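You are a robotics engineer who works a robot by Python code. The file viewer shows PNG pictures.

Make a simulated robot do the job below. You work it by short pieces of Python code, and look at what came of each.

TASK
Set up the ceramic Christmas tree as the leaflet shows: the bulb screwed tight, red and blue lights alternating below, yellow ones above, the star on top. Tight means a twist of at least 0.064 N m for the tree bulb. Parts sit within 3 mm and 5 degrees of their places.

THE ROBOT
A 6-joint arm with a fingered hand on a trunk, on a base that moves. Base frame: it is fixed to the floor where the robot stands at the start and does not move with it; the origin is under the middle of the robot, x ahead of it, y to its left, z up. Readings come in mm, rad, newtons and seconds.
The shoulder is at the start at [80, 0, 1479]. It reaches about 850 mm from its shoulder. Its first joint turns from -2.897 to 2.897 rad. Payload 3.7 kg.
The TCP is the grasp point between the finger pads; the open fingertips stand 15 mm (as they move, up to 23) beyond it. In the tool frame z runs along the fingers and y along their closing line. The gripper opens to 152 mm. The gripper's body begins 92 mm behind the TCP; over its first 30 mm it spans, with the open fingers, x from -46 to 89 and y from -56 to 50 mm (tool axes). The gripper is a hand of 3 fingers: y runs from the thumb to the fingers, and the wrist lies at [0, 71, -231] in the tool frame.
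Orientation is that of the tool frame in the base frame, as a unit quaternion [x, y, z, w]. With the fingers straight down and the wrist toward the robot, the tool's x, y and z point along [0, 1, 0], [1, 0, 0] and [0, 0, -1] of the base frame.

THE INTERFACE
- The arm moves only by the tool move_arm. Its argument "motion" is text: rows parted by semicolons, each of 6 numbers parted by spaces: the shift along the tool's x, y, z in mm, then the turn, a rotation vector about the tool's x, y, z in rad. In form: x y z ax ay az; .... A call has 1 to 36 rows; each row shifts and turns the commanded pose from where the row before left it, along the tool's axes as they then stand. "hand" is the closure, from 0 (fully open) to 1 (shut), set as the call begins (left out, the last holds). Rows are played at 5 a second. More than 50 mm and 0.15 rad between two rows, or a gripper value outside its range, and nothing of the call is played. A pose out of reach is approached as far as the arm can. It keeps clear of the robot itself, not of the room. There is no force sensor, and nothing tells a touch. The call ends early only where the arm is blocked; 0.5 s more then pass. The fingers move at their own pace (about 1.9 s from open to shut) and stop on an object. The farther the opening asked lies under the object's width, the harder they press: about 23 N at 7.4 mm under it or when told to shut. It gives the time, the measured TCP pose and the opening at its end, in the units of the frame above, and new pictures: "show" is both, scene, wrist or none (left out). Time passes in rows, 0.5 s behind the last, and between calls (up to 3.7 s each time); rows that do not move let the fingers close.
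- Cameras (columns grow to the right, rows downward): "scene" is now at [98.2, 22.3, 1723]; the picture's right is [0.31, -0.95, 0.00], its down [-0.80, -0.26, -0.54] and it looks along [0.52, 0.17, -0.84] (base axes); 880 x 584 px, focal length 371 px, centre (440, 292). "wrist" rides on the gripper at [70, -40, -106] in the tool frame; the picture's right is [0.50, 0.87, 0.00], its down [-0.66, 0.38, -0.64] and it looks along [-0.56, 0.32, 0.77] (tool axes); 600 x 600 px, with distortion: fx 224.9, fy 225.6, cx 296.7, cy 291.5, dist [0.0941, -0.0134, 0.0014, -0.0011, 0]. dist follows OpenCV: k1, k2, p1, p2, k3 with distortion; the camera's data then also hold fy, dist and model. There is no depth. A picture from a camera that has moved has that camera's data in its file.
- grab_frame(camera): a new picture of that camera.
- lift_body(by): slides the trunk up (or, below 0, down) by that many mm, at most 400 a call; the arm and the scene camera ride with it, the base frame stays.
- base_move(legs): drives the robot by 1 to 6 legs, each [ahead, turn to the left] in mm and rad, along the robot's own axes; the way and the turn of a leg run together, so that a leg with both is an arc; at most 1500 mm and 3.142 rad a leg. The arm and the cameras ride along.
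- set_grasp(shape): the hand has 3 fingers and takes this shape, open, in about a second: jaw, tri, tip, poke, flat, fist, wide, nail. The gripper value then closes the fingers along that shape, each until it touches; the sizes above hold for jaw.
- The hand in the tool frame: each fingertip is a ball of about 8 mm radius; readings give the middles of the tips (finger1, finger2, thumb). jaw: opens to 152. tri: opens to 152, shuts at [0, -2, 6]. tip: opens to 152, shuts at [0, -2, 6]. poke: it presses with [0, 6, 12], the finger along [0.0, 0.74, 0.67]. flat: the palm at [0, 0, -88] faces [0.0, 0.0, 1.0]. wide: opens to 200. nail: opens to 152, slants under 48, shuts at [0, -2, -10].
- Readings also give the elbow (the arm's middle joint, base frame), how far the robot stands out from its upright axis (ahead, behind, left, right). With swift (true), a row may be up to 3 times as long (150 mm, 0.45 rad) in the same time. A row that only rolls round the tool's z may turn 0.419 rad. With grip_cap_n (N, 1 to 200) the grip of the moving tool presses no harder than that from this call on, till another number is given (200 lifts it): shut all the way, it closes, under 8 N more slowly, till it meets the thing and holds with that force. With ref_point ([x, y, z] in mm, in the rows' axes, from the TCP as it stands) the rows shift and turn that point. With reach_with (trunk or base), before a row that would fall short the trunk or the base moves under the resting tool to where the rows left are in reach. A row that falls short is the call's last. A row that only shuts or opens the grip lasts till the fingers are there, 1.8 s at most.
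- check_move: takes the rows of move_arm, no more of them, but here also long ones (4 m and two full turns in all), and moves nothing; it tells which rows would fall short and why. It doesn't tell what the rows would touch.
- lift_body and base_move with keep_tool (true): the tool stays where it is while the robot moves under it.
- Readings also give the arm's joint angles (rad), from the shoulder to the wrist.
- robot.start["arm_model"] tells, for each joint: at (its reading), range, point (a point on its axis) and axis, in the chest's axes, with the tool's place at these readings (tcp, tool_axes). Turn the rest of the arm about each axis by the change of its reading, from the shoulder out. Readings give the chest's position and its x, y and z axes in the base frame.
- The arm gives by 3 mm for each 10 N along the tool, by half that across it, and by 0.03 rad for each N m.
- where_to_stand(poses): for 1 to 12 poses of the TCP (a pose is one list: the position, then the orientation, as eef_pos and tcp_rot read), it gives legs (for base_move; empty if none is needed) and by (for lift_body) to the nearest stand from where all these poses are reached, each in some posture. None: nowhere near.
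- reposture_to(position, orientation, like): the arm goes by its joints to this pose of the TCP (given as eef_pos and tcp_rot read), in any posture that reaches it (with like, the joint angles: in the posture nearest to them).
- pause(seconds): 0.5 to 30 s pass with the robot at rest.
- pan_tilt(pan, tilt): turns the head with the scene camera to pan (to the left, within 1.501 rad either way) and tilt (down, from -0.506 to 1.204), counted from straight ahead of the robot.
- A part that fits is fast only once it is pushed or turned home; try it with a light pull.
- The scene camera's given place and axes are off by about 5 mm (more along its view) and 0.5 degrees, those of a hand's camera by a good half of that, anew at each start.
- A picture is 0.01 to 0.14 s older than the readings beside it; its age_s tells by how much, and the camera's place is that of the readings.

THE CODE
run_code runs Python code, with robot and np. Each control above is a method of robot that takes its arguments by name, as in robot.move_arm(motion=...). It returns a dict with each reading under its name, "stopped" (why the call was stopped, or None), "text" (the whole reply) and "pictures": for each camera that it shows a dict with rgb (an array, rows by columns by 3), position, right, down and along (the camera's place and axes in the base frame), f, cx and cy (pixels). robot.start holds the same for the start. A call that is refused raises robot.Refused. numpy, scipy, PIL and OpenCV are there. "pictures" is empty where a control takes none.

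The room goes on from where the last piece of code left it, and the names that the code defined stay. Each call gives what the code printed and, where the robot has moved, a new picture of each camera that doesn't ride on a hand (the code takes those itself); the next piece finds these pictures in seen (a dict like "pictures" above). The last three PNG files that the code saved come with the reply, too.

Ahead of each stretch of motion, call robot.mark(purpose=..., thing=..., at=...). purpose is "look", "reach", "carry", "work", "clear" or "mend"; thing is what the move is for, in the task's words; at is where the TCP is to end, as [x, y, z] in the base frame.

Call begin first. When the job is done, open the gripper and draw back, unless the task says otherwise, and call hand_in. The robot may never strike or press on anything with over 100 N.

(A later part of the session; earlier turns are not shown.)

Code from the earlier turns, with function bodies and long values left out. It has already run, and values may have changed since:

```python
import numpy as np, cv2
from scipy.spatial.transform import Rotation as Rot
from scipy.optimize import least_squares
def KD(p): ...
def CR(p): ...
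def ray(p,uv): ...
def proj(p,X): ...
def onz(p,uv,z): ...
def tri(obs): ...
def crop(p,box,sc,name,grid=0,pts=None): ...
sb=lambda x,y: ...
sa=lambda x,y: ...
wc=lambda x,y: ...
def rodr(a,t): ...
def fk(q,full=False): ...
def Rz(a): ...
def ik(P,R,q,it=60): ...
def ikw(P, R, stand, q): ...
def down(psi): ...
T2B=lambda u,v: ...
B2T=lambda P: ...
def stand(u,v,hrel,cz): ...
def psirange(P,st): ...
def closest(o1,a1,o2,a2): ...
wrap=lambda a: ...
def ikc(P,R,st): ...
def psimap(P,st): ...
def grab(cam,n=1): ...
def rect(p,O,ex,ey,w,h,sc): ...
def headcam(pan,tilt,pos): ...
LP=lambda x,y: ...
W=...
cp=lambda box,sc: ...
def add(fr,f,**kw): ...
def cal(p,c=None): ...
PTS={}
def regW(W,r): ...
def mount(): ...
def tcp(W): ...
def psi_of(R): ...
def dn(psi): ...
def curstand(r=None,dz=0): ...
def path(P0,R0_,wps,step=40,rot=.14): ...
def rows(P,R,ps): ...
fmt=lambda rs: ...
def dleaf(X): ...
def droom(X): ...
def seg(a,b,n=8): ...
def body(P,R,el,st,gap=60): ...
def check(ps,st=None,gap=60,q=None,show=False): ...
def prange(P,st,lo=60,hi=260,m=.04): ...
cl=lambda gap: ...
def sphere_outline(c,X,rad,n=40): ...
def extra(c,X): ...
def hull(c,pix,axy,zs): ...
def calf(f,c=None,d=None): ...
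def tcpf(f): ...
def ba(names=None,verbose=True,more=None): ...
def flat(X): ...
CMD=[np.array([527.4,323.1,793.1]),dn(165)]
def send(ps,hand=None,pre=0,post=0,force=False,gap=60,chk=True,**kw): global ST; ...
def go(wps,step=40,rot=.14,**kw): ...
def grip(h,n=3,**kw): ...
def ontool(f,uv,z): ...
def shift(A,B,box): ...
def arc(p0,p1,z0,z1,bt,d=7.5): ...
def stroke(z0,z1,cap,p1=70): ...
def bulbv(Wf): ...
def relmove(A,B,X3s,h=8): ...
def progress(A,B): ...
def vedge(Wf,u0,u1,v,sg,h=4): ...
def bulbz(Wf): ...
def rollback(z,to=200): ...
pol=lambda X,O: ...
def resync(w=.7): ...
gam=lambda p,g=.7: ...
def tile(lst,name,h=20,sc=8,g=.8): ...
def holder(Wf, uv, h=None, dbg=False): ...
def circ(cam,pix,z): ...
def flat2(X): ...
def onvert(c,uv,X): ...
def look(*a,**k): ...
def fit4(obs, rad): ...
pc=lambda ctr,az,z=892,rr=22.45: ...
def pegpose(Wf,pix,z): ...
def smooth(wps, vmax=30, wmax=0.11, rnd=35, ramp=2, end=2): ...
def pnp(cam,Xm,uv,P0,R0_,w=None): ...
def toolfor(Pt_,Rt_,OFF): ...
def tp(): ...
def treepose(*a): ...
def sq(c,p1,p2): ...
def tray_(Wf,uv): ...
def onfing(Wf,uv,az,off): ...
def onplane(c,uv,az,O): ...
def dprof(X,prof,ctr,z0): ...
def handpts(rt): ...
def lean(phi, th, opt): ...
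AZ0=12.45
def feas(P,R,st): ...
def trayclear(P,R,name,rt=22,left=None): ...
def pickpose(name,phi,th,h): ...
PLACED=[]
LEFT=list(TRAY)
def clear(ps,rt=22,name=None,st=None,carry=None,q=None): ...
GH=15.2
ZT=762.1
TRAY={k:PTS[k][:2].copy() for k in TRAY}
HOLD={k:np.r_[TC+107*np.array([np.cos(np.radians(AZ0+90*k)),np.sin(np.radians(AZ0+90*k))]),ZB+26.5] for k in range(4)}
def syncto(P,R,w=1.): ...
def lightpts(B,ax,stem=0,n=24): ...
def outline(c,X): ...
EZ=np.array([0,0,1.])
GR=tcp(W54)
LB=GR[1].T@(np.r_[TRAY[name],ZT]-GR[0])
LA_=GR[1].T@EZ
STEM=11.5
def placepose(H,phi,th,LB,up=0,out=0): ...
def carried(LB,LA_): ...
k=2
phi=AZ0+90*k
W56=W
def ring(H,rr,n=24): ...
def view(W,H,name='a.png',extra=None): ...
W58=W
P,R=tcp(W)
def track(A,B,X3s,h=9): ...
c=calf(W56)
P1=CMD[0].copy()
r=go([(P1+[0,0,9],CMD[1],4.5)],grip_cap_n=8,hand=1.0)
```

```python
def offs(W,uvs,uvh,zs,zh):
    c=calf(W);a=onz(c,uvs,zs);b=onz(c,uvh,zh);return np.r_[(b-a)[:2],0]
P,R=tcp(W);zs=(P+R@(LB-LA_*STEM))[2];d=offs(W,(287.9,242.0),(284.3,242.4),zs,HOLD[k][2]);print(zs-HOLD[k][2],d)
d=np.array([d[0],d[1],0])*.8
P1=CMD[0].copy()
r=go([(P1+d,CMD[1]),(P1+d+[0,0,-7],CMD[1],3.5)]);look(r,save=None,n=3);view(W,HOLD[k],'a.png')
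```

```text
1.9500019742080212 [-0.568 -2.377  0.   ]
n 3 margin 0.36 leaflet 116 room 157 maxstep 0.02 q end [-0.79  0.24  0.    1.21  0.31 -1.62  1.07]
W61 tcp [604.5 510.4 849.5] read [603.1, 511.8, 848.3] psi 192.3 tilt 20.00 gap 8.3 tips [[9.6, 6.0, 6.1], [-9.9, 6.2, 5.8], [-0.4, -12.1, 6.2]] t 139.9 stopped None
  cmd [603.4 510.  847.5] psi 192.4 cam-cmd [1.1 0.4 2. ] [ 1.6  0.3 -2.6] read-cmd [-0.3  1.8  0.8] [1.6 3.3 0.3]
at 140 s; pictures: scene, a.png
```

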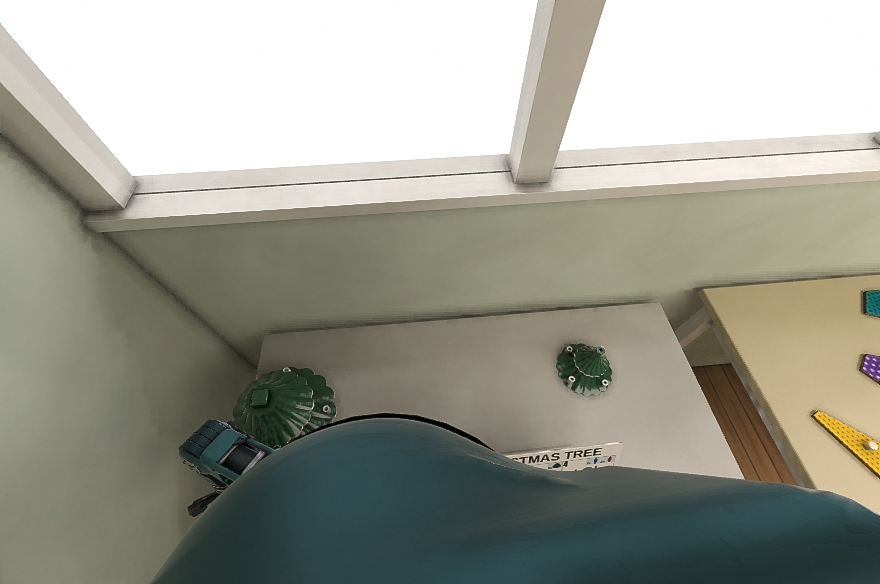

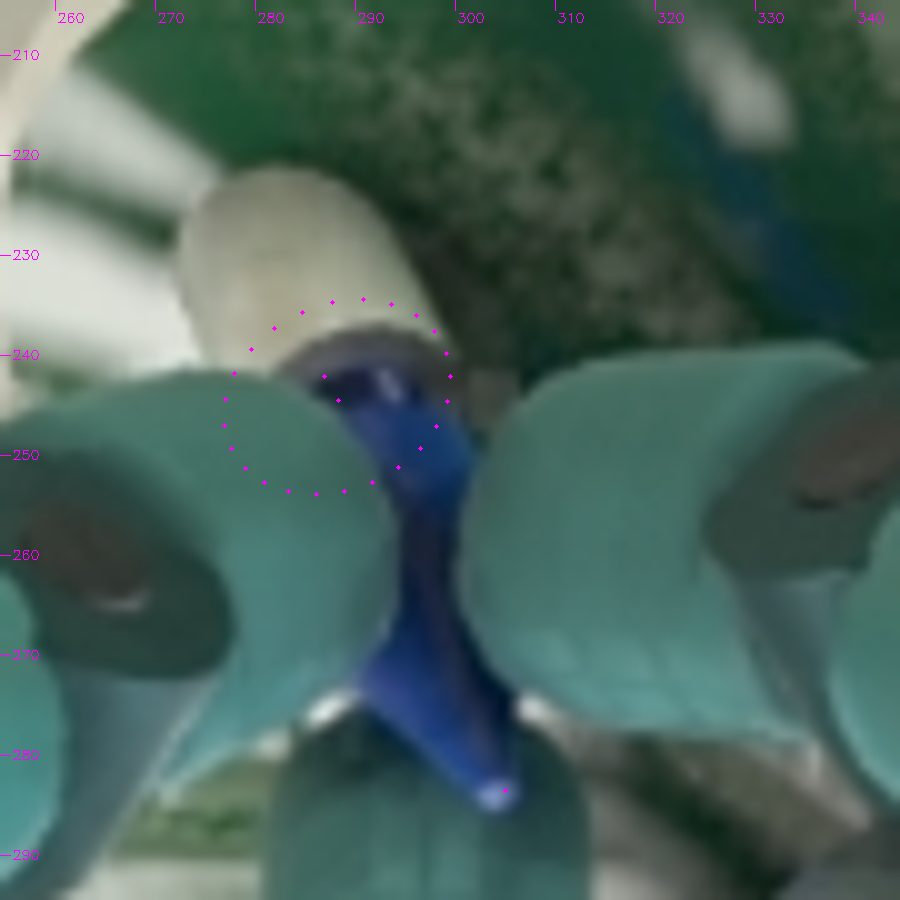

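```python
W61=W;P1=CMD[0].copy()
r=go([(P1+[.3,.4,-10],CMD[1],2.5)]);look(r,save=None,n=4);W62=W;view(W,HOLD[k],'a.png')
c=calf(W56);TRP=[PTS['F4'],PTS['N2'],PTS['tFL'],np.r_[TRAY['F2'],ZT],PTS['N3'],PTS['F5']];TP=[HOLD[1],onz(c,(412,92),797),onz(c,(338,126),797),onz(c,(462,206),861),onz(c,(282,183),797)]
def treeshift(A,B,TRP,TP):
    cB=calf(B);t=track(A,B,TRP);ok=[i for i,x in enumerate(t) if x and x[2]>.93];X=np.array([TRP[i] for i in ok]);uv=proj(cB,X)+np.array([t[i][:2] for i in ok])
    def cam(x):
        c=dict(cB);c['position']=cB['position']+x[:3];R2=Rot.from_rotvec(x[3:]).as_matrix()@CR(cB);c['right'],c['down'],c['along']=R2.T;return c
    s=least_squares(lambda x:np.r_[(proj(cam(x),X)-uv).ravel()/.25,x[:3]/1.5,x[3:]/.003],np.zeros(6),x_scale=[1,1,1,.003,.003,.003],loss='soft_l1')
    t2=track(A,B,TP);print('cam',s.x[:3].round(1),'tree res',[None if not x else (proj(cB,p_)+x[:2]-proj(cam(s.x),p_)).round(1).tolist() for x,p_ in zip(t2,TP)])
treeshift(W61,W62,TRP,TP)
r=go([(CMD[0]+[0,0,3.5],CMD[1])],grip_cap_n=1,post=1);look(r,save=None,n=4);W63=W;view(W,HOLD[k],'b.png');treeshift(W61,W63,TRP,TP)
r=go([(CMD[0]+[0,0,4],CMD[1],1.4)]);look(r,save=None,n=4);W64=W;view(W,HOLD[k],'c.png')
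print(shift(W63,W,(294,268,312,290)),shift(W63,W,(270,222,300,244)))
```

```text
n 5 margin 0.40 leaflet 117 room 157 maxstep 0.01 q end [-0.79  0.25  0.    1.16  0.31 -1.58  1.06]
W62 tcp [602.5 512.6 840.6] read [602.1, 511.8, 841.2] psi 192.3 tilt 19.99 gap 7.8 tips [[9.6, 6.0, 6.1], [-9.9, 6.2, 5.8], [0.1, -11.1, 4.9]] t 141.4 stopped None
  cmd [603.7 510.4 837.5] psi 192.4 cam-cmd [-1.3  2.2  3.1] [ 4.2  1.1 -1.4] read-cmd [-1.6  1.4  3.7] [ 3.4  1.8 -0.7]
cam [ 1.9 -0.6  1.8] tree res [None, None, None, None, [-0.4, 3.7]]
n 1 margin 0.42 leaflet 118 room 157 maxstep 0.01 q end [-0.79  0.26  0.    1.17  0.31 -1.59  1.06]
W63 tcp [602.9 513.4 843.2] read [603.4, 512.8, 842.5] psi 192.3 tilt 19.91 gap 7.6 tips [[11.8, 6.0, 7.2], [-10.5, 6.4, 6.8], [0.2, -11.6, 5.8]] t 142.3 stopped None
  cmd [603.7 510.4 841. ] psi 192.4 cam-cmd [-0.8  3.   2.2] [ 1.7  1.9 -2.1] read-cmd [-0.3  2.4  1.5] [ 4.8  3.6 -2. ]
cam [ 0.9 -1.8  0.1] tree res [[0.3, 1.3], [1.0, 0.5], None, [-1.8, 9.9], [0.9, -1.1]]
n 3 margin 0.40 leaflet 118 room 157 maxstep 0.01 q end [-0.79  0.25  0.    1.18  0.31 -1.6   1.07]
W64 tcp [603.5 511.2 845.3] read [602.4, 511.4, 845.2] psi 192.4 tilt 19.74 gap 7.7 tips [[11.8, 6.0, 7.2], [-10.5, 6.4, 6.8], [0.2, -11.6, 5.8]] t 143.1 stopped None
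  cmd [603.7 510.4 845. ] psi 192.4 cam-cmd [-0.2  0.9  0.3] [-0.4  4.6 -0.8] read-cmd [-1.3  1.   0.2] [0.  4.5 0.1]
(array([-0.53, -0.69]), 0.923) (array([ 0.19, -1.66]), 0.948)
at 143 s; pictures: scene, a.png, b.png, c.png
```

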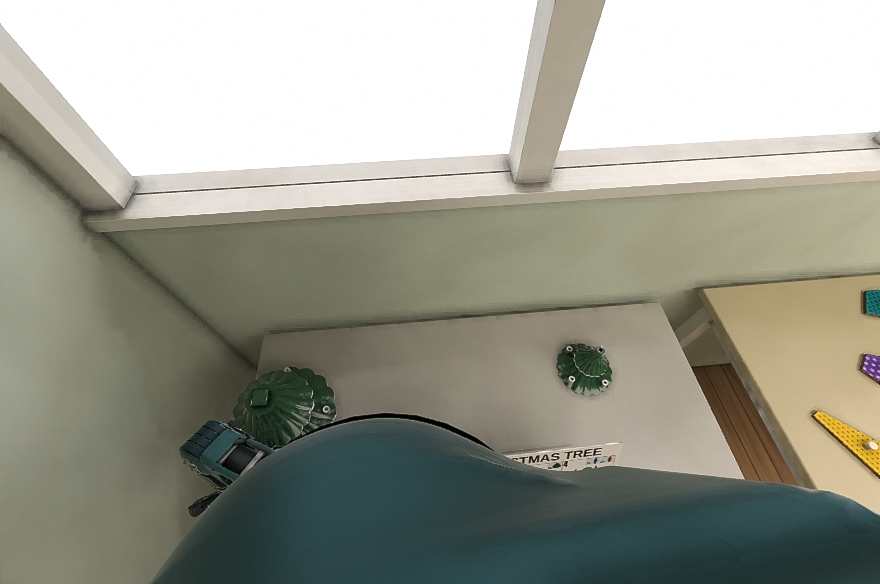

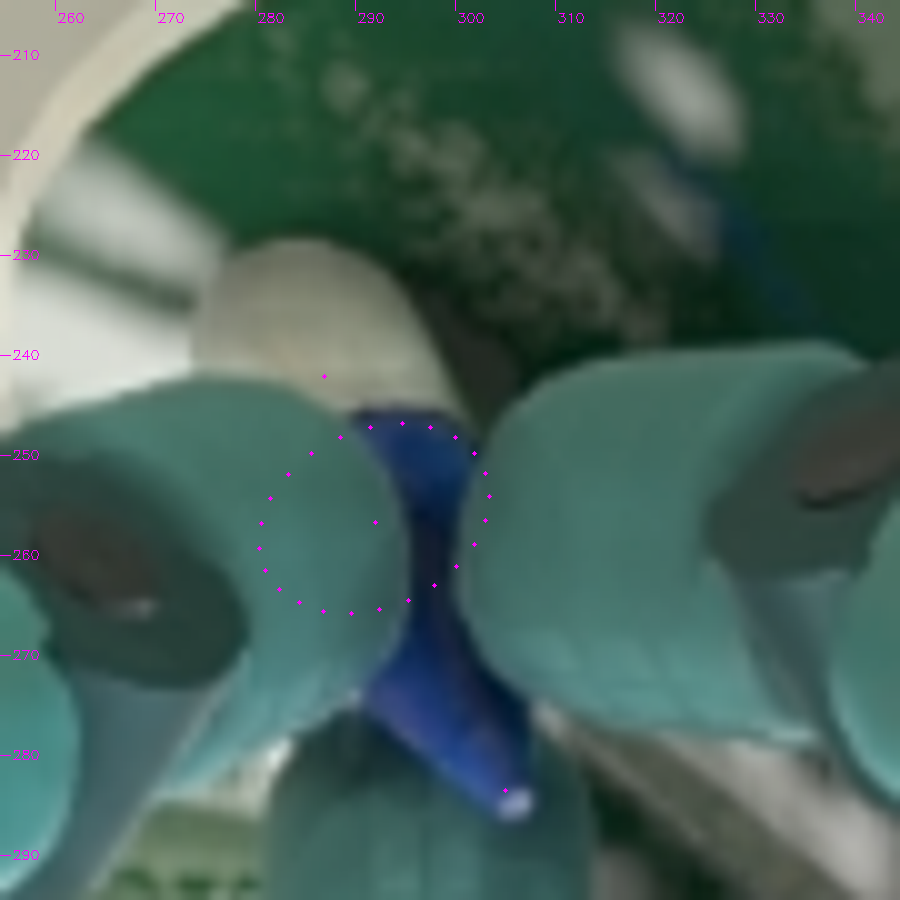

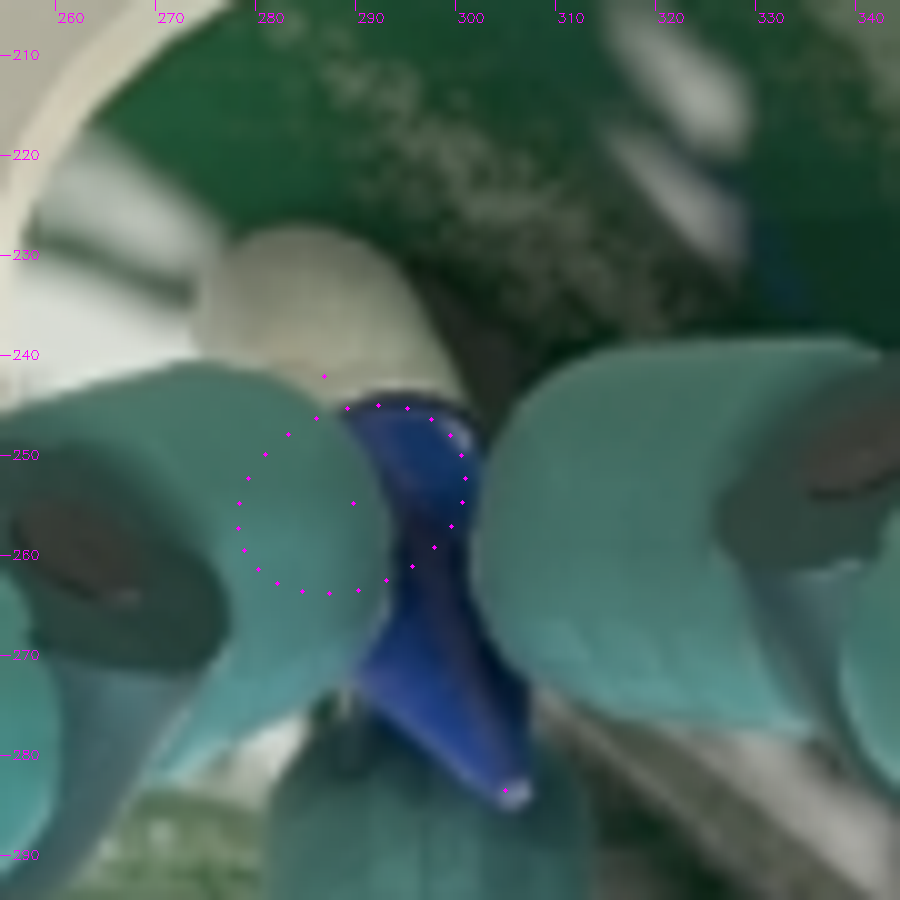

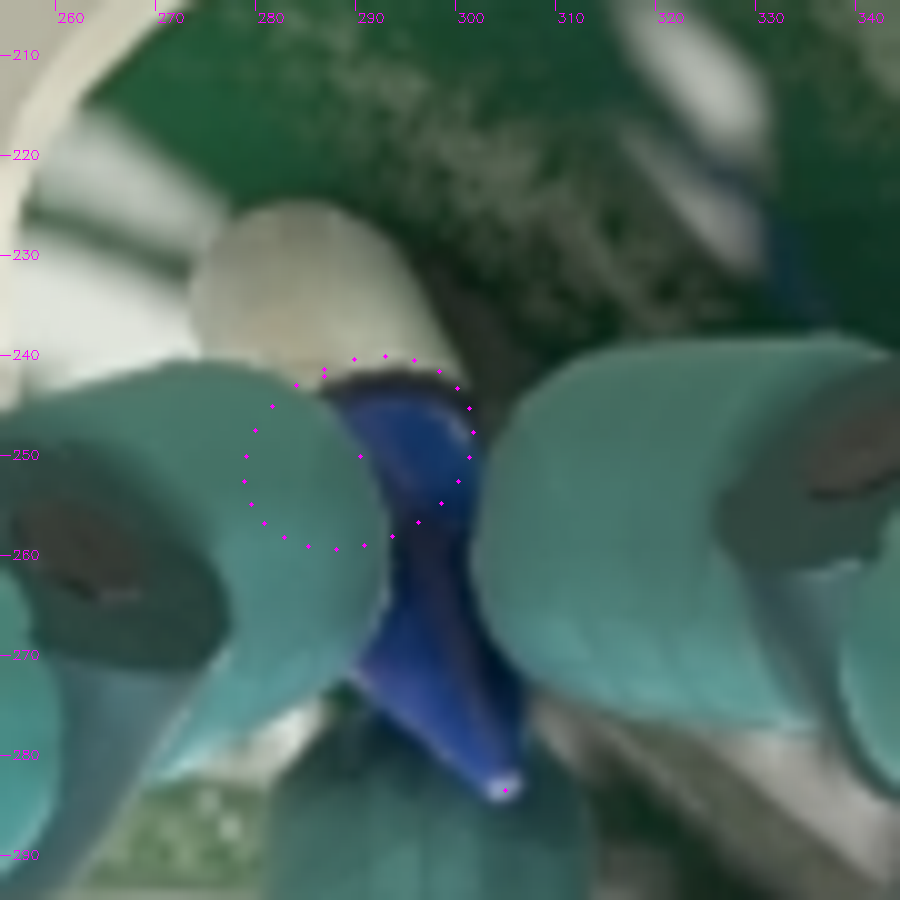

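```python
P1=CMD[0].copy()
r=go([(P1+[0,.5,-5.5],CMD[1],2.8)],grip_cap_n=4)
robot.mark(purpose='clear',thing='blue light',at=(P1+[-15,-3,30]).tolist())
r=go([(CMD[0]+[0,.5,1.5],CMD[1])],hand=cl(25));look(r,save=None,n=4);W65=W;view(W,HOLD[k],'a.png')
```

```text
n 2 margin 0.41 leaflet 118 room 157 maxstep 0.02 q end [-0.79  0.26  0.    1.15  0.31 -1.58  1.06]
n 1 margin 0.42 leaflet 118 room 156 maxstep 0.01 q end [-0.79  0.26  0.    1.16  0.31 -1.59  1.06]
W65 tcp [604.2 512.4 841.7] read [603.2, 512.5, 841.3] psi 192.4 tilt 19.86 gap 11.9 tips [[11.8, 6.6, 5.9], [-13.0, 6.8, 5.9], [-0.5, -13.0, 6.5]] t 144.7 stopped None
  cmd [603.7 511.4 841. ] psi 192.4 cam-cmd [0.5 1.1 0.7] [ 0.7  2.6 -0.8] read-cmd [-0.5  1.1  0.3] [0.3 1.7 0. ]
at 145 s; pictures: scene, a.png
```

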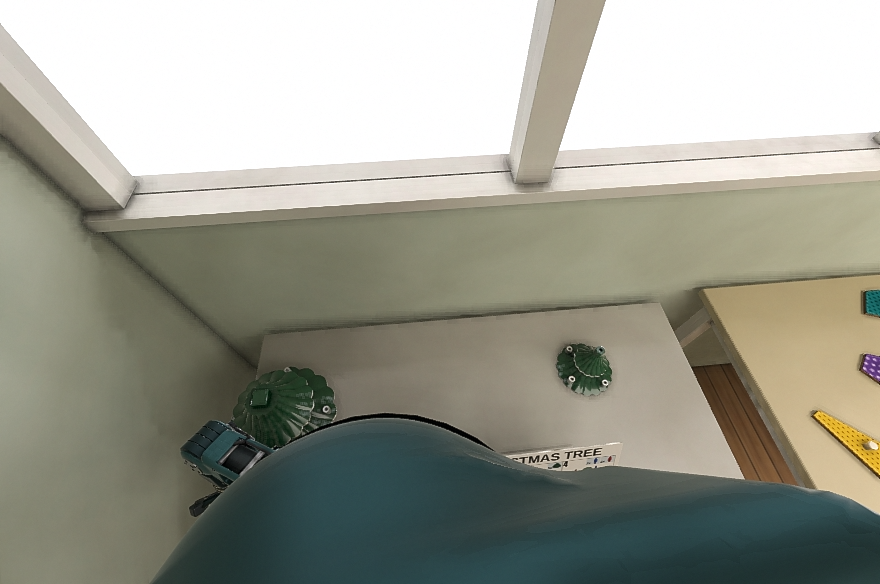

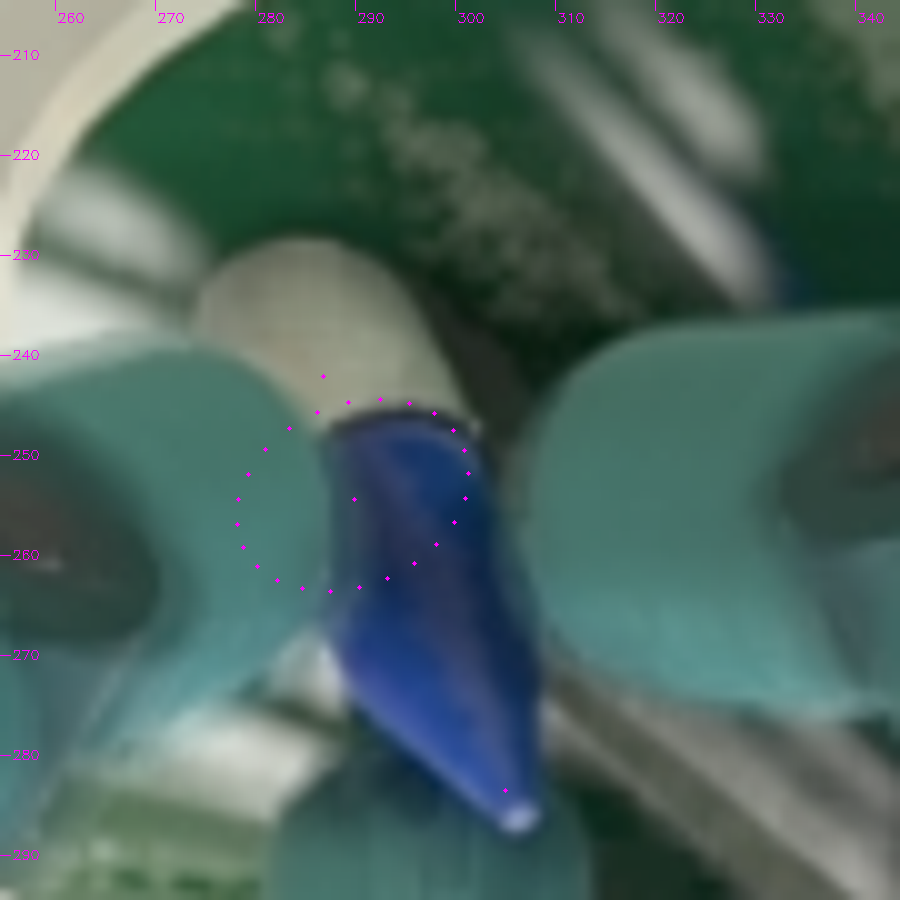

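```python
look(save=None);view(W,HOLD[k],'a.png');print(robot.check_move(motion='0 0 0 0 0 0')['text'])
PLACED.append(HOLD[2].copy());resync(.5)
def outv(phi): return np.array([np.cos(np.radians(phi)),np.sin(np.radians(phi)),0])
name='F1';PHI=238
Pg,Rg=pickpose(name,PHI,20,GH)
P1,R1=CMD
ps=path(P1,R1,[(P1+[0,0,12]+outv(phi)*1,R1,6),(P1+[0,0,30]+outv(phi)*4,R1,9)])
sv=list(CMD);CMD[0],CMD[1]=ps[-1]
ps2=smooth([(P1+[0,0,38]+outv(phi)*30,R1),(Pg+[0,0,62],Rg),(Pg+[0,0,30],Rg)],vmax=36,wmax=.13,rnd=12,ramp=1,end=1);CMD[0],CMD[1]=sv
m=clear(ps,rt=20.5);m=clear(ps2,rt=22,name=name);check(ps+ps2)
```

```text
W66 tcp [604.2 512.4 841.7] read [603.2, 512.5, 841.3] psi 192.4 tilt 19.86 gap 11.9 tips [[11.8, 6.6, 5.9], [-13.0, 6.8, 5.9], [-0.5, -13.0, 6.5]] t 144.7 stopped None
  cmd [603.7 511.4 841. ] psi 192.4 cam-cmd [0.5 1.1 0.7] [ 0.7  2.6 -0.8] read-cmd [-0.5  1.1  0.3] [0.3 1.7 0. ]
every row is in reach
fingertips at the last pose, as now bent (base frame): [[610.0, 530.0, 839.0], [617.0, 499.0, 839.0], [588.0, 509.0, 830.0]]
{'tree': 1.5, 'tray': 54.6, 'placed': 5.2, 'upper': 99.0}
{'tree': 22.9, 'tray': 43.1, 'placed': 24.2, 'upper': 99.0}
n 15 margin 0.14 leaflet 30 room 156 maxstep 0.18 q end [-0.66 -0.27  0.    1.65  0.05 -1.72  0.15]
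at 145 s; pictures: scene, a.png
```

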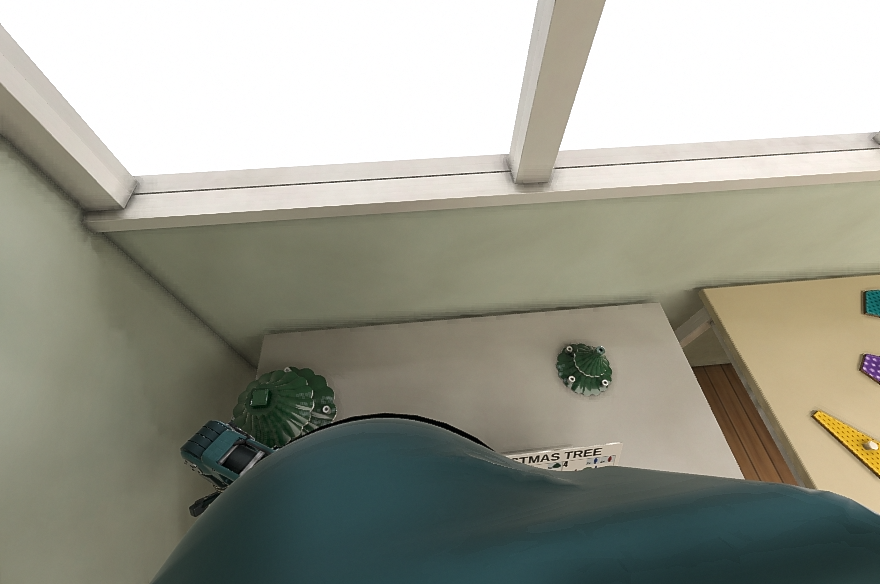

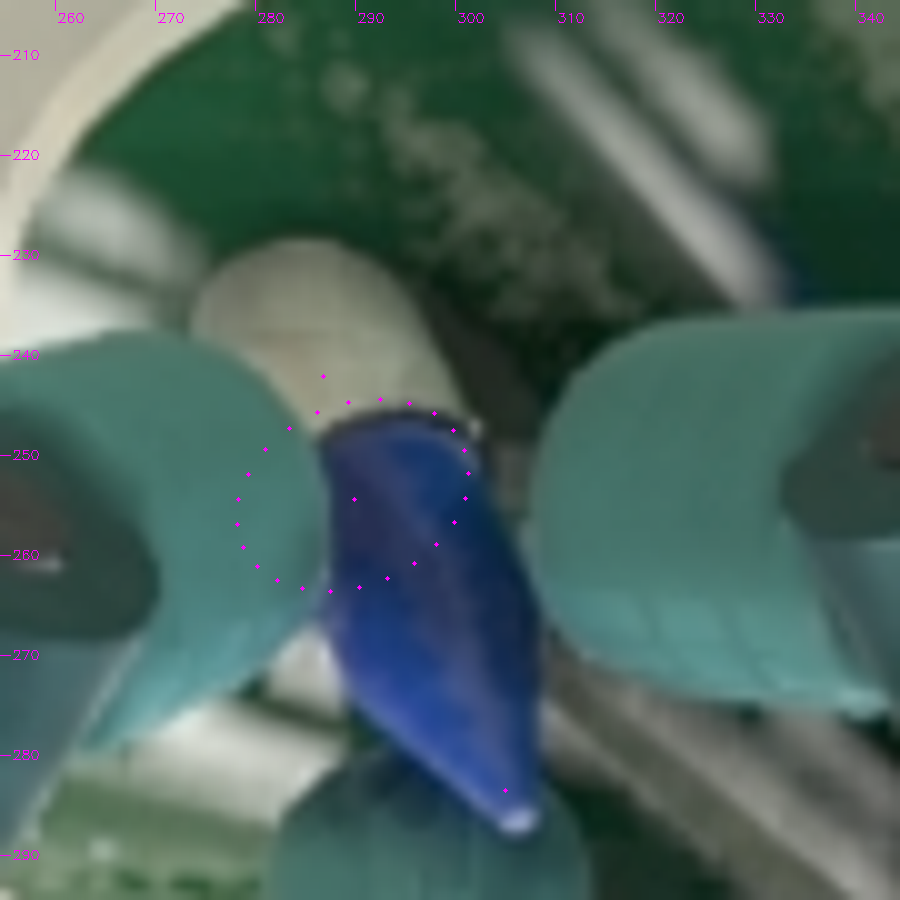

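```python
r=send(ps,grip_cap_n=8);look(r,save=None);W67=W
robot.mark(purpose='reach',thing='red light',at=Pg.tolist())
r=send(ps2,hand=cl(34));look(r,save='b.png');W68=W
c=calf(W67);crop(gam(W67,.8),(235,170,345,280),8,'c.png',grid=10,pts=outline(c,lightpts(HOLD[2],EZ)))
crop(gam(W,.9),(240,180,360,300),8,'a.png',grid=10,pts=outline(calf(W),lightpts(np.r_[TRAY[name],ZT],EZ)))
```

```text
n 6 margin 0.30 leaflet 115 room 156 maxstep 0.03 q end [-0.8   0.23  0.    1.32  0.31 -1.71  1.11]
W67 tcp [599.4 510.6 870.7] read [598.9, 512.7, 870.9] psi 192.4 tilt 19.85 gap 25.5 tips [[18.0, 10.4, 6.2], [-17.5, 9.7, 6.2], [0.4, -21.1, 6.3]] t 146.6 stopped None
  cmd [599.8 511.  871.3] psi 192.4 cam-cmd [-0.4 -0.4 -0.6] [ 1.2  1.9 -0.6] read-cmd [-0.9  1.7 -0.4] [ 0.6  0.7 -2.6]
n 9 margin 0.14 leaflet 30 room 156 maxstep 0.18 q end [-0.66 -0.27  0.    1.65  0.05 -1.72  0.15]
W68 tcp [573.7 337.2 812.2] read [574.6, 337.8, 812.3] psi 237.6 tilt 20.07 gap 35.3 tips [[21.8, 12.6, 6.1], [-21.2, 11.7, 5.9], [0.2, -26.2, 6.0]] t 148.9 stopped None
  cmd [574.6 336.1 812.9] psi 238.0 cam-cmd [-0.9  1.1 -0.7] [ 4.   4.3 -4. ] read-cmd [ 0.   1.7 -0.6] [ 3.4  3.4 -2.6]
at 149 s; pictures: scene, b.png, c.png, a.png
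```

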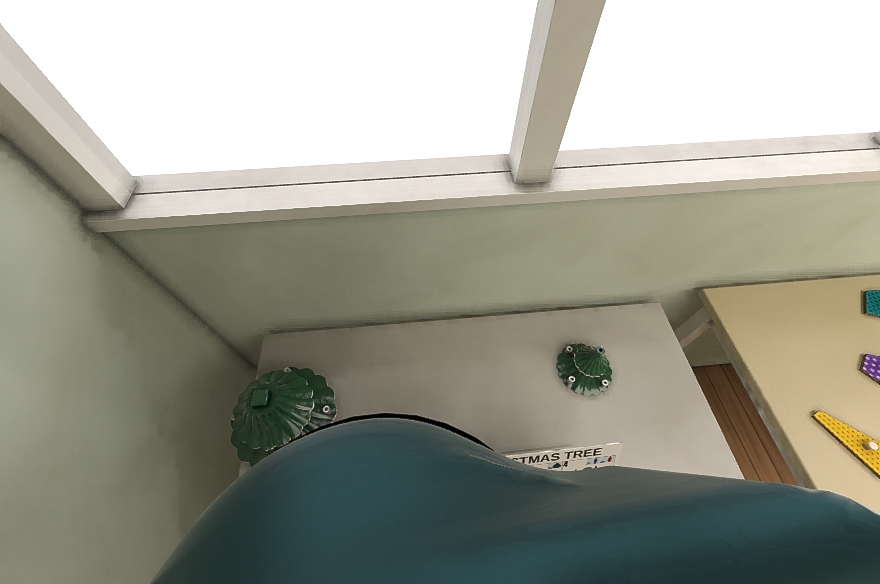

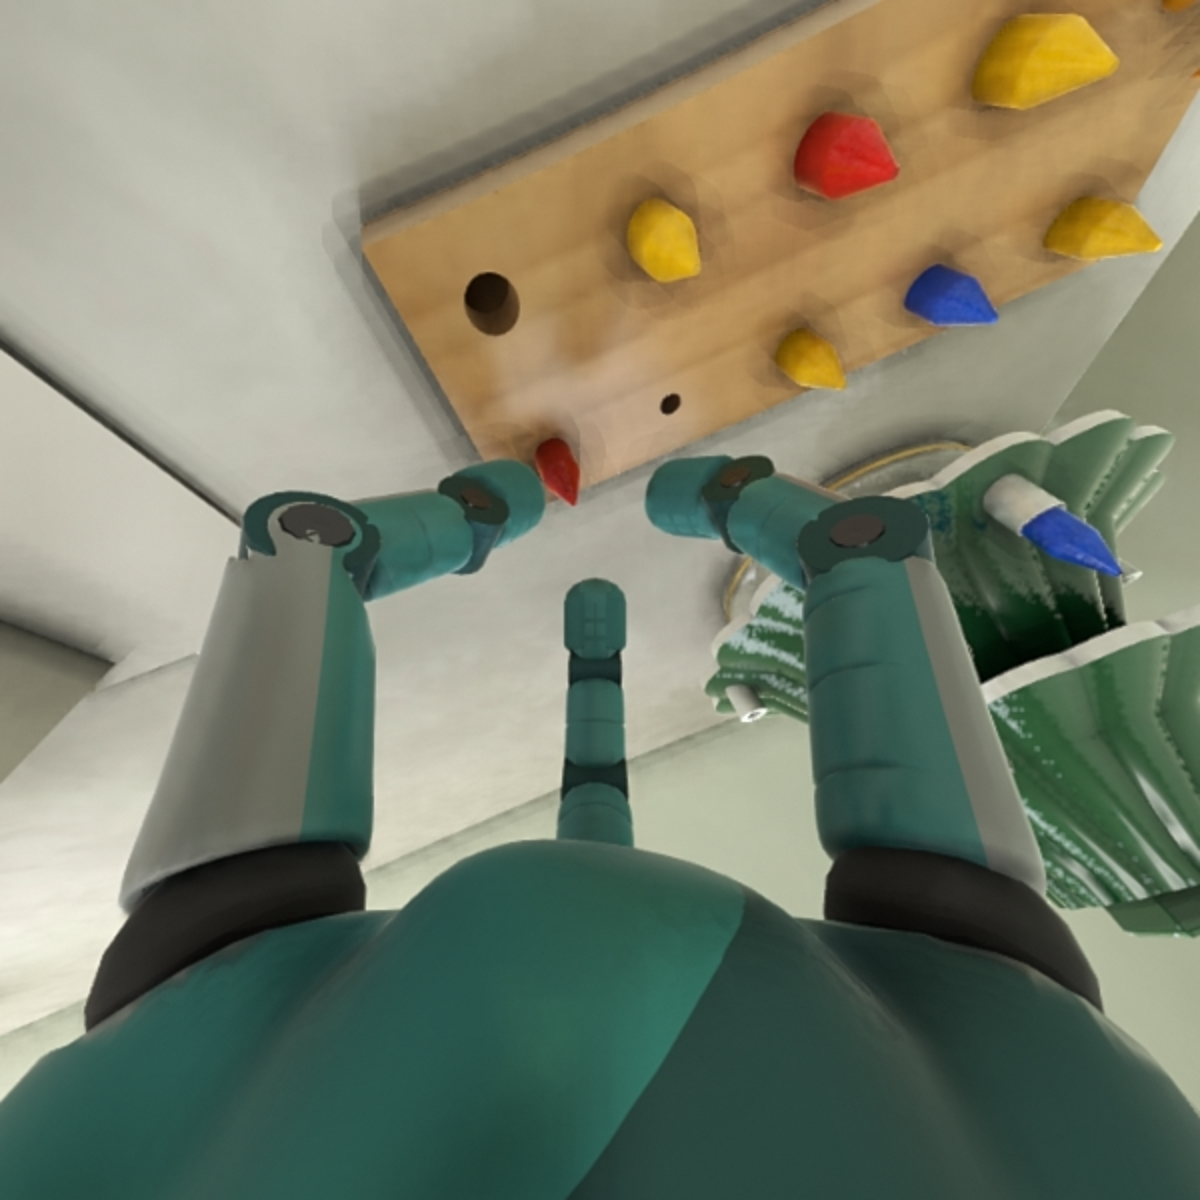

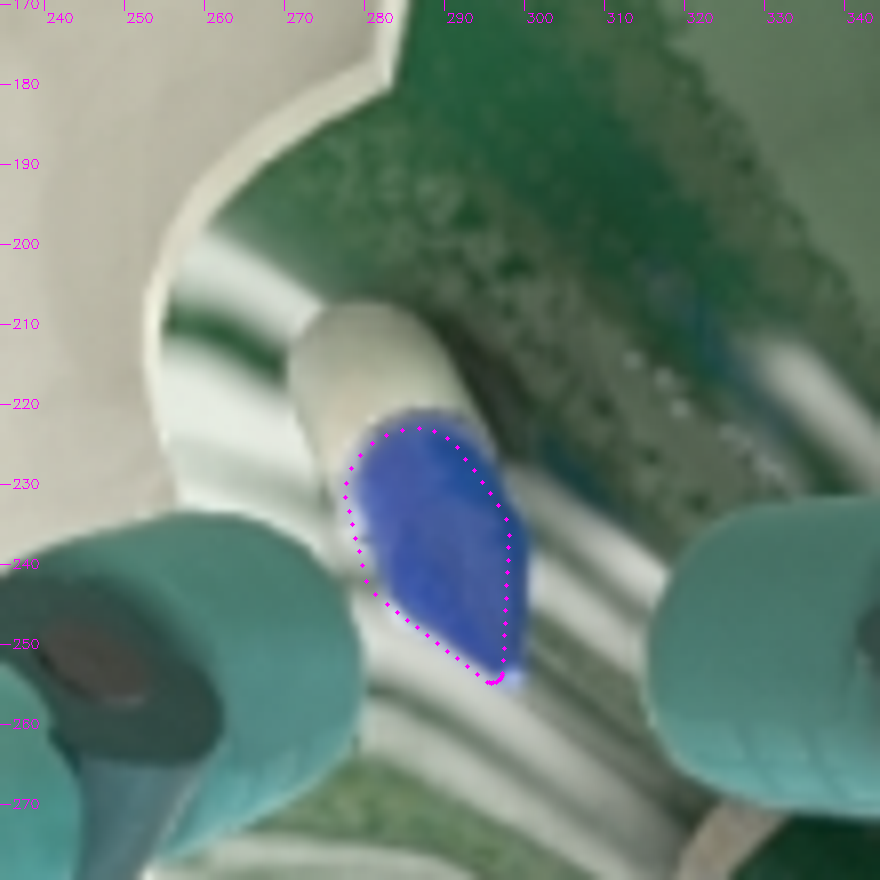

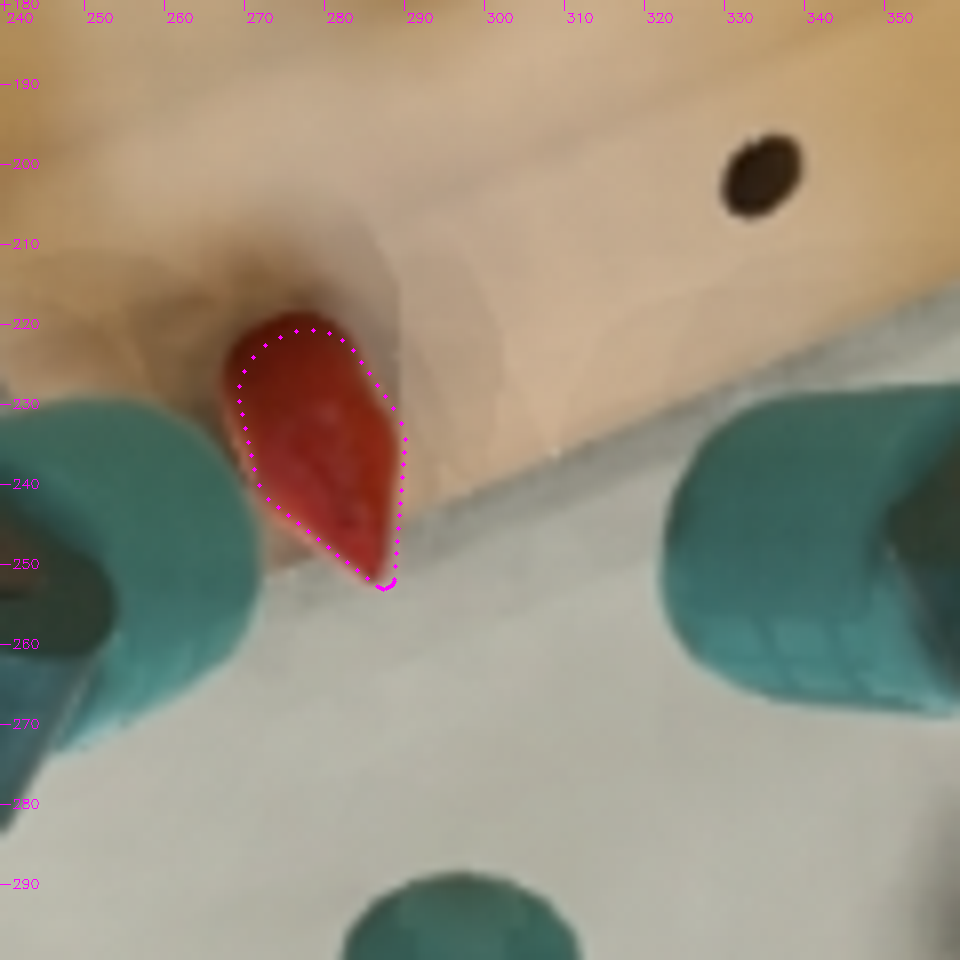

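```python
from scipy.ndimage import map_coordinates,gaussian_filter
LPROF=np.array([(6.3,0),(6.8,10),(.8,27.5),(0,27.5)])
COL=dict(F1='r',N3='r',F2='b',F4='b',N2='y',N4='y',F3='y',F5='y')
def colourness(Wf,col):
    a=Wf['rgb'].astype(float);R_,G_,B_=a[...,0],a[...,1],a[...,2];s=a.sum(2)+25
    return dict(r=(R_-G_-.3*(G_-B_))/s,b=(B_-np.maximum(R_,G_))/s,y=(np.minimum(R_,G_)-B_+np.minimum(R_-G_,0)*2)/s)[col]
def fitoutline(Wf,model,col,x0,prior=None,rng=4,it=3,c=None):
    c=c or calf(Wf);M=gaussian_filter(colourness(Wf,col),.5);x=np.array(x0,float)
    for j in range(it):
        X=model(x);uv=proj(c,X);hi=cv2.convexHull(uv.astype(np.float32),returnPoints=False)[:,0];S=[]
        for a,b in zip(hi,np.roll(hi,-1)):
            d=uv[b]-uv[a];L=np.linalg.norm(d)
            if L<1e-3: continue
            n=np.array([d[1],-d[0]])/L
            if n@(uv[a]-uv.mean(0))<0:n=-n
            for t in(np.arange(max(1,int(L/1.5)))+.5)/max(1,int(L/1.5)):
                p_=uv[a]+t*d;ss=np.arange(-rng-1,rng+1.01,.25);pr=map_coordinates(M,[p_[1]+ss*n[1],p_[0]+ss*n[0]],order=1,mode='nearest');g=pr[:-8]-pr[8:];i=g.argmax()
                if g[i]>.04 and 0<i<len(g)-1: S.append((a,b,t,n,p_+ss[i+4]*n))
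        A,B,T,N,E=[np.array(v) for v in zip(*S)]
        def res(x):
            uv=proj(c,model(x));e=(((uv[A]*(1-T[:,None])+uv[B]*T[:,None])-E)*N).sum(1)/.5
            return np.r_[e,(x-x0)/prior] if prior is not None else e
        s=least_squares(res,x,loss='cauchy');x=s.x;rng=max(2,rng-1)
    return x,round(float(np.median(np.abs(s.fun[:len(A)]))*.5),2),len(A)
def findlight(Wf,B,col):
    x,e,n=fitoutline(Wf,lambda x:lightpts(B+[x[0],x[1],0],EZ),col,[0,0],prior=np.array([2,2]));print('light off',x.round(2),e,n);return np.r_[x,0]
def pick(name,PHI,th=20,gh=None,cap=8):
    global LB,LA_,GR
    gh=gh or GH;B=np.r_[TRAY[name],ZT];d=findlight(W,B,COL[name]);P,R=tcp(W)
    syncto(P-d,R,.85)
    Pg,Rg=pickpose(name,PHI,th,gh)
    ps=path(*CMD,[(Pg+[0,0,12],Rg,18),(Pg,Rg,6)]);clear(ps,rt=26,name=name)
    r=send(ps);look(r,save=None);d=findlight(W,B,COL[name]);P,R=tcp(W)
    err=B+d+[0,0,gh]-(P+R@[0,0,6]);print('centre error',err.round(1))
    crop(gam(W,.9),(245,215,350,320),7,'a.png',grid=10,pts=outline(calf(W),lightpts(B+d,EZ)))
    return err,B+d
err,B=pick(name,PHI)
```

```text
light off [-1.14 -0.87] 0.28 56
{'tree': 89.9, 'tray': 25.7, 'placed': 99.0, 'upper': 99.0}
n 3 margin 0.35 leaflet 29 room 370 maxstep 0.08 q end [-0.66 -0.24  0.    1.5   0.05 -1.61  0.15]
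W69 tcp [574.2 334.6 783.6] read [573.2, 335.0, 784.6] psi 238.5 tilt 20.07 gap 35.3 tips [[21.8, 12.6, 6.1], [-21.2, 11.7, 5.9], [0.2, -26.2, 6.0]] t 149.9 stopped None
  cmd [574.6 336.1 782.9] psi 238.0 cam-cmd [-0.4 -1.5  0.7] [-2.6 -6.4  6.7] read-cmd [-1.4 -1.1  1.7] [-3.7 -4.6  6.5]
light off [-0.35 -1.28] 0.25 66
centre error [ 0.   0.2 -0.7]
at 150 s; pictures: scene, a.png
```

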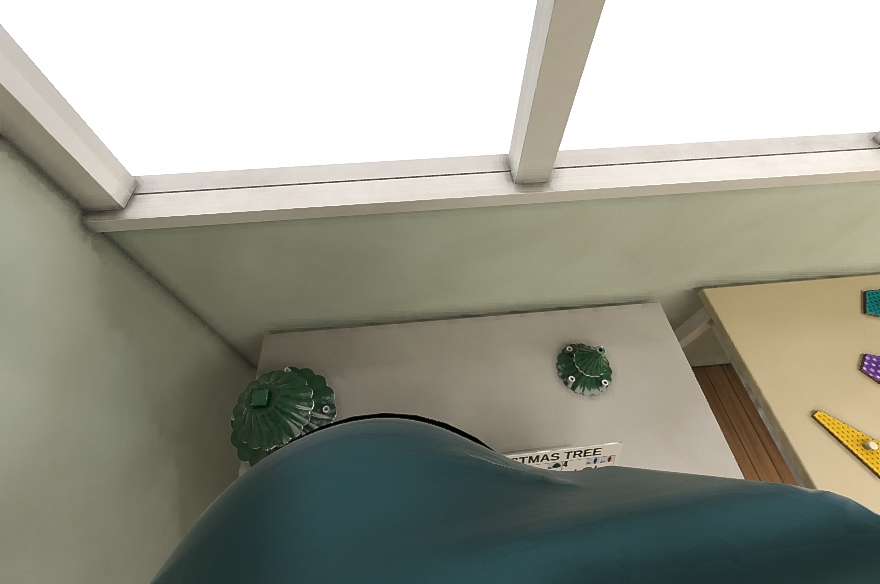

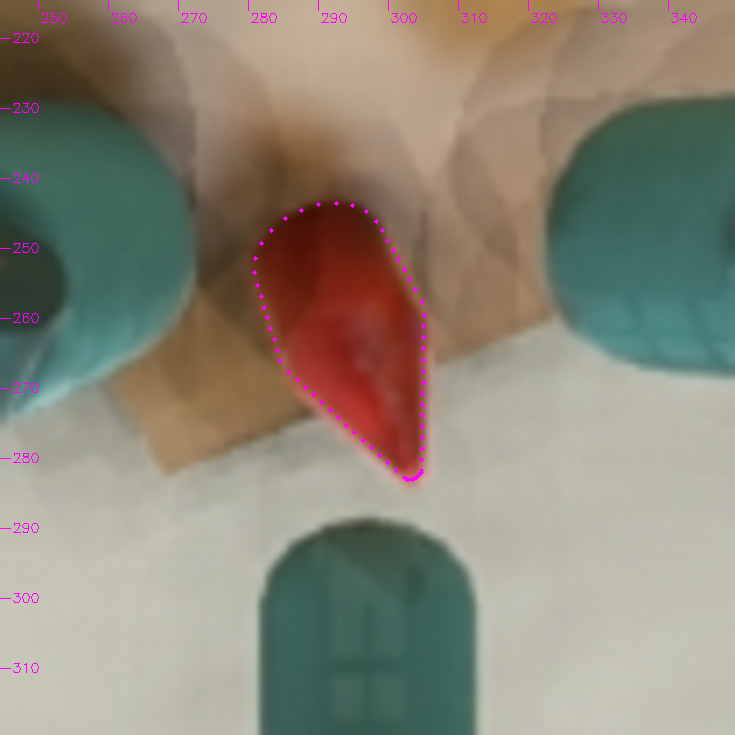

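```python
def take(B,dxy=np.zeros(3),cap=8):
    global LB,LA_,GR
    r=go([(CMD[0]+dxy,CMD[1])],hand=1.0,post=3,grip_cap_n=cap);look(r,save=None)
    GR=tcp(W);LA_=GR[1].T@EZ;LB=GR[1].T@(B-GR[0]);print('LB',LB.round(1))
def carryto(H,phi,th,mid=None,show='b.png'):
    P1,R1=CMD
    ps=path(P1,R1,[(P1+[0,0,16],R1,8)]);sv=list(CMD);CMD[0],CMD[1]=ps[-1]
    wps=[(P1+[0,0,52],R1)]+(mid or [])+[placepose(H,phi,th,LB,STEM+20,30),placepose(H,phi,th,LB,STEM+15,0),placepose(H,phi,th,LB,STEM+5)]
    ps2=smooth(wps,vmax=32,wmax=.125,rnd=10,ramp=1,end=2);CMD[0],CMD[1]=sv
    m=clear(ps2[1:],rt=12.5,carry=carried(LB,LA_));assert min(m.values())>1
    r=send(ps+ps2);look(r,save=show,n=5);view(W,H)
take(B,np.array([0,0,-.5]));LEFT.remove(name)
k=3;phi=AZ0+90*k
robot.mark(purpose='carry',thing='red light',at=placepose(HOLD[k],phi,20,LB)[0].tolist())
carryto(HOLD[k],phi,20)
```

```text
n 1 margin 0.40 leaflet 30 room 370 maxstep 0.01 q end [-0.66 -0.24  0.    1.5   0.05 -1.6   0.15]
W70 tcp [573.1 335.6 782.3] read [574.3, 335.0, 783.8] psi 238.3 tilt 20.00 gap 10.1 tips [[9.0, 5.1, 5.6], [-10.0, 6.5, 5.8], [0.0, -13.4, 4.9]] t 152.4 stopped None
  cmd [574.6 336.1 782.4] psi 238.0 cam-cmd [-1.5 -0.6 -0.1] [-2.6 -4.3  4.1] read-cmd [-0.3 -1.1  1.4] [-3.7 -4.6  6.5]
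LB [-1.3 -5.  19.7]
{'tree': 1.9, 'tray': 65.2, 'placed': 99.0, 'upper': 99.0}
n 13 margin 0.15 leaflet 29 room 192 maxstep 0.21 q end [-0.32  0.2   0.    1.31 -0.29 -1.71 -0.97]
W71 tcp [733.3 427.5 859.5] read [730.9, 427.7, 859.1] psi 282.9 tilt 20.06 gap 9.6 tips [[9.0, 5.1, 5.6], [-10.0, 6.5, 5.8], [0.0, -13.4, 4.9]] t 155.5 stopped None
  cmd [734.  427.8 857.5] psi 282.4 cam-cmd [-0.7 -0.3  2. ] [ 2.4 -6.3  5.6] read-cmd [-3.1 -0.1  1.6] [ 3.4 -6.4  5.3]
at 156 s; pictures: scene, b.png, a.png
```

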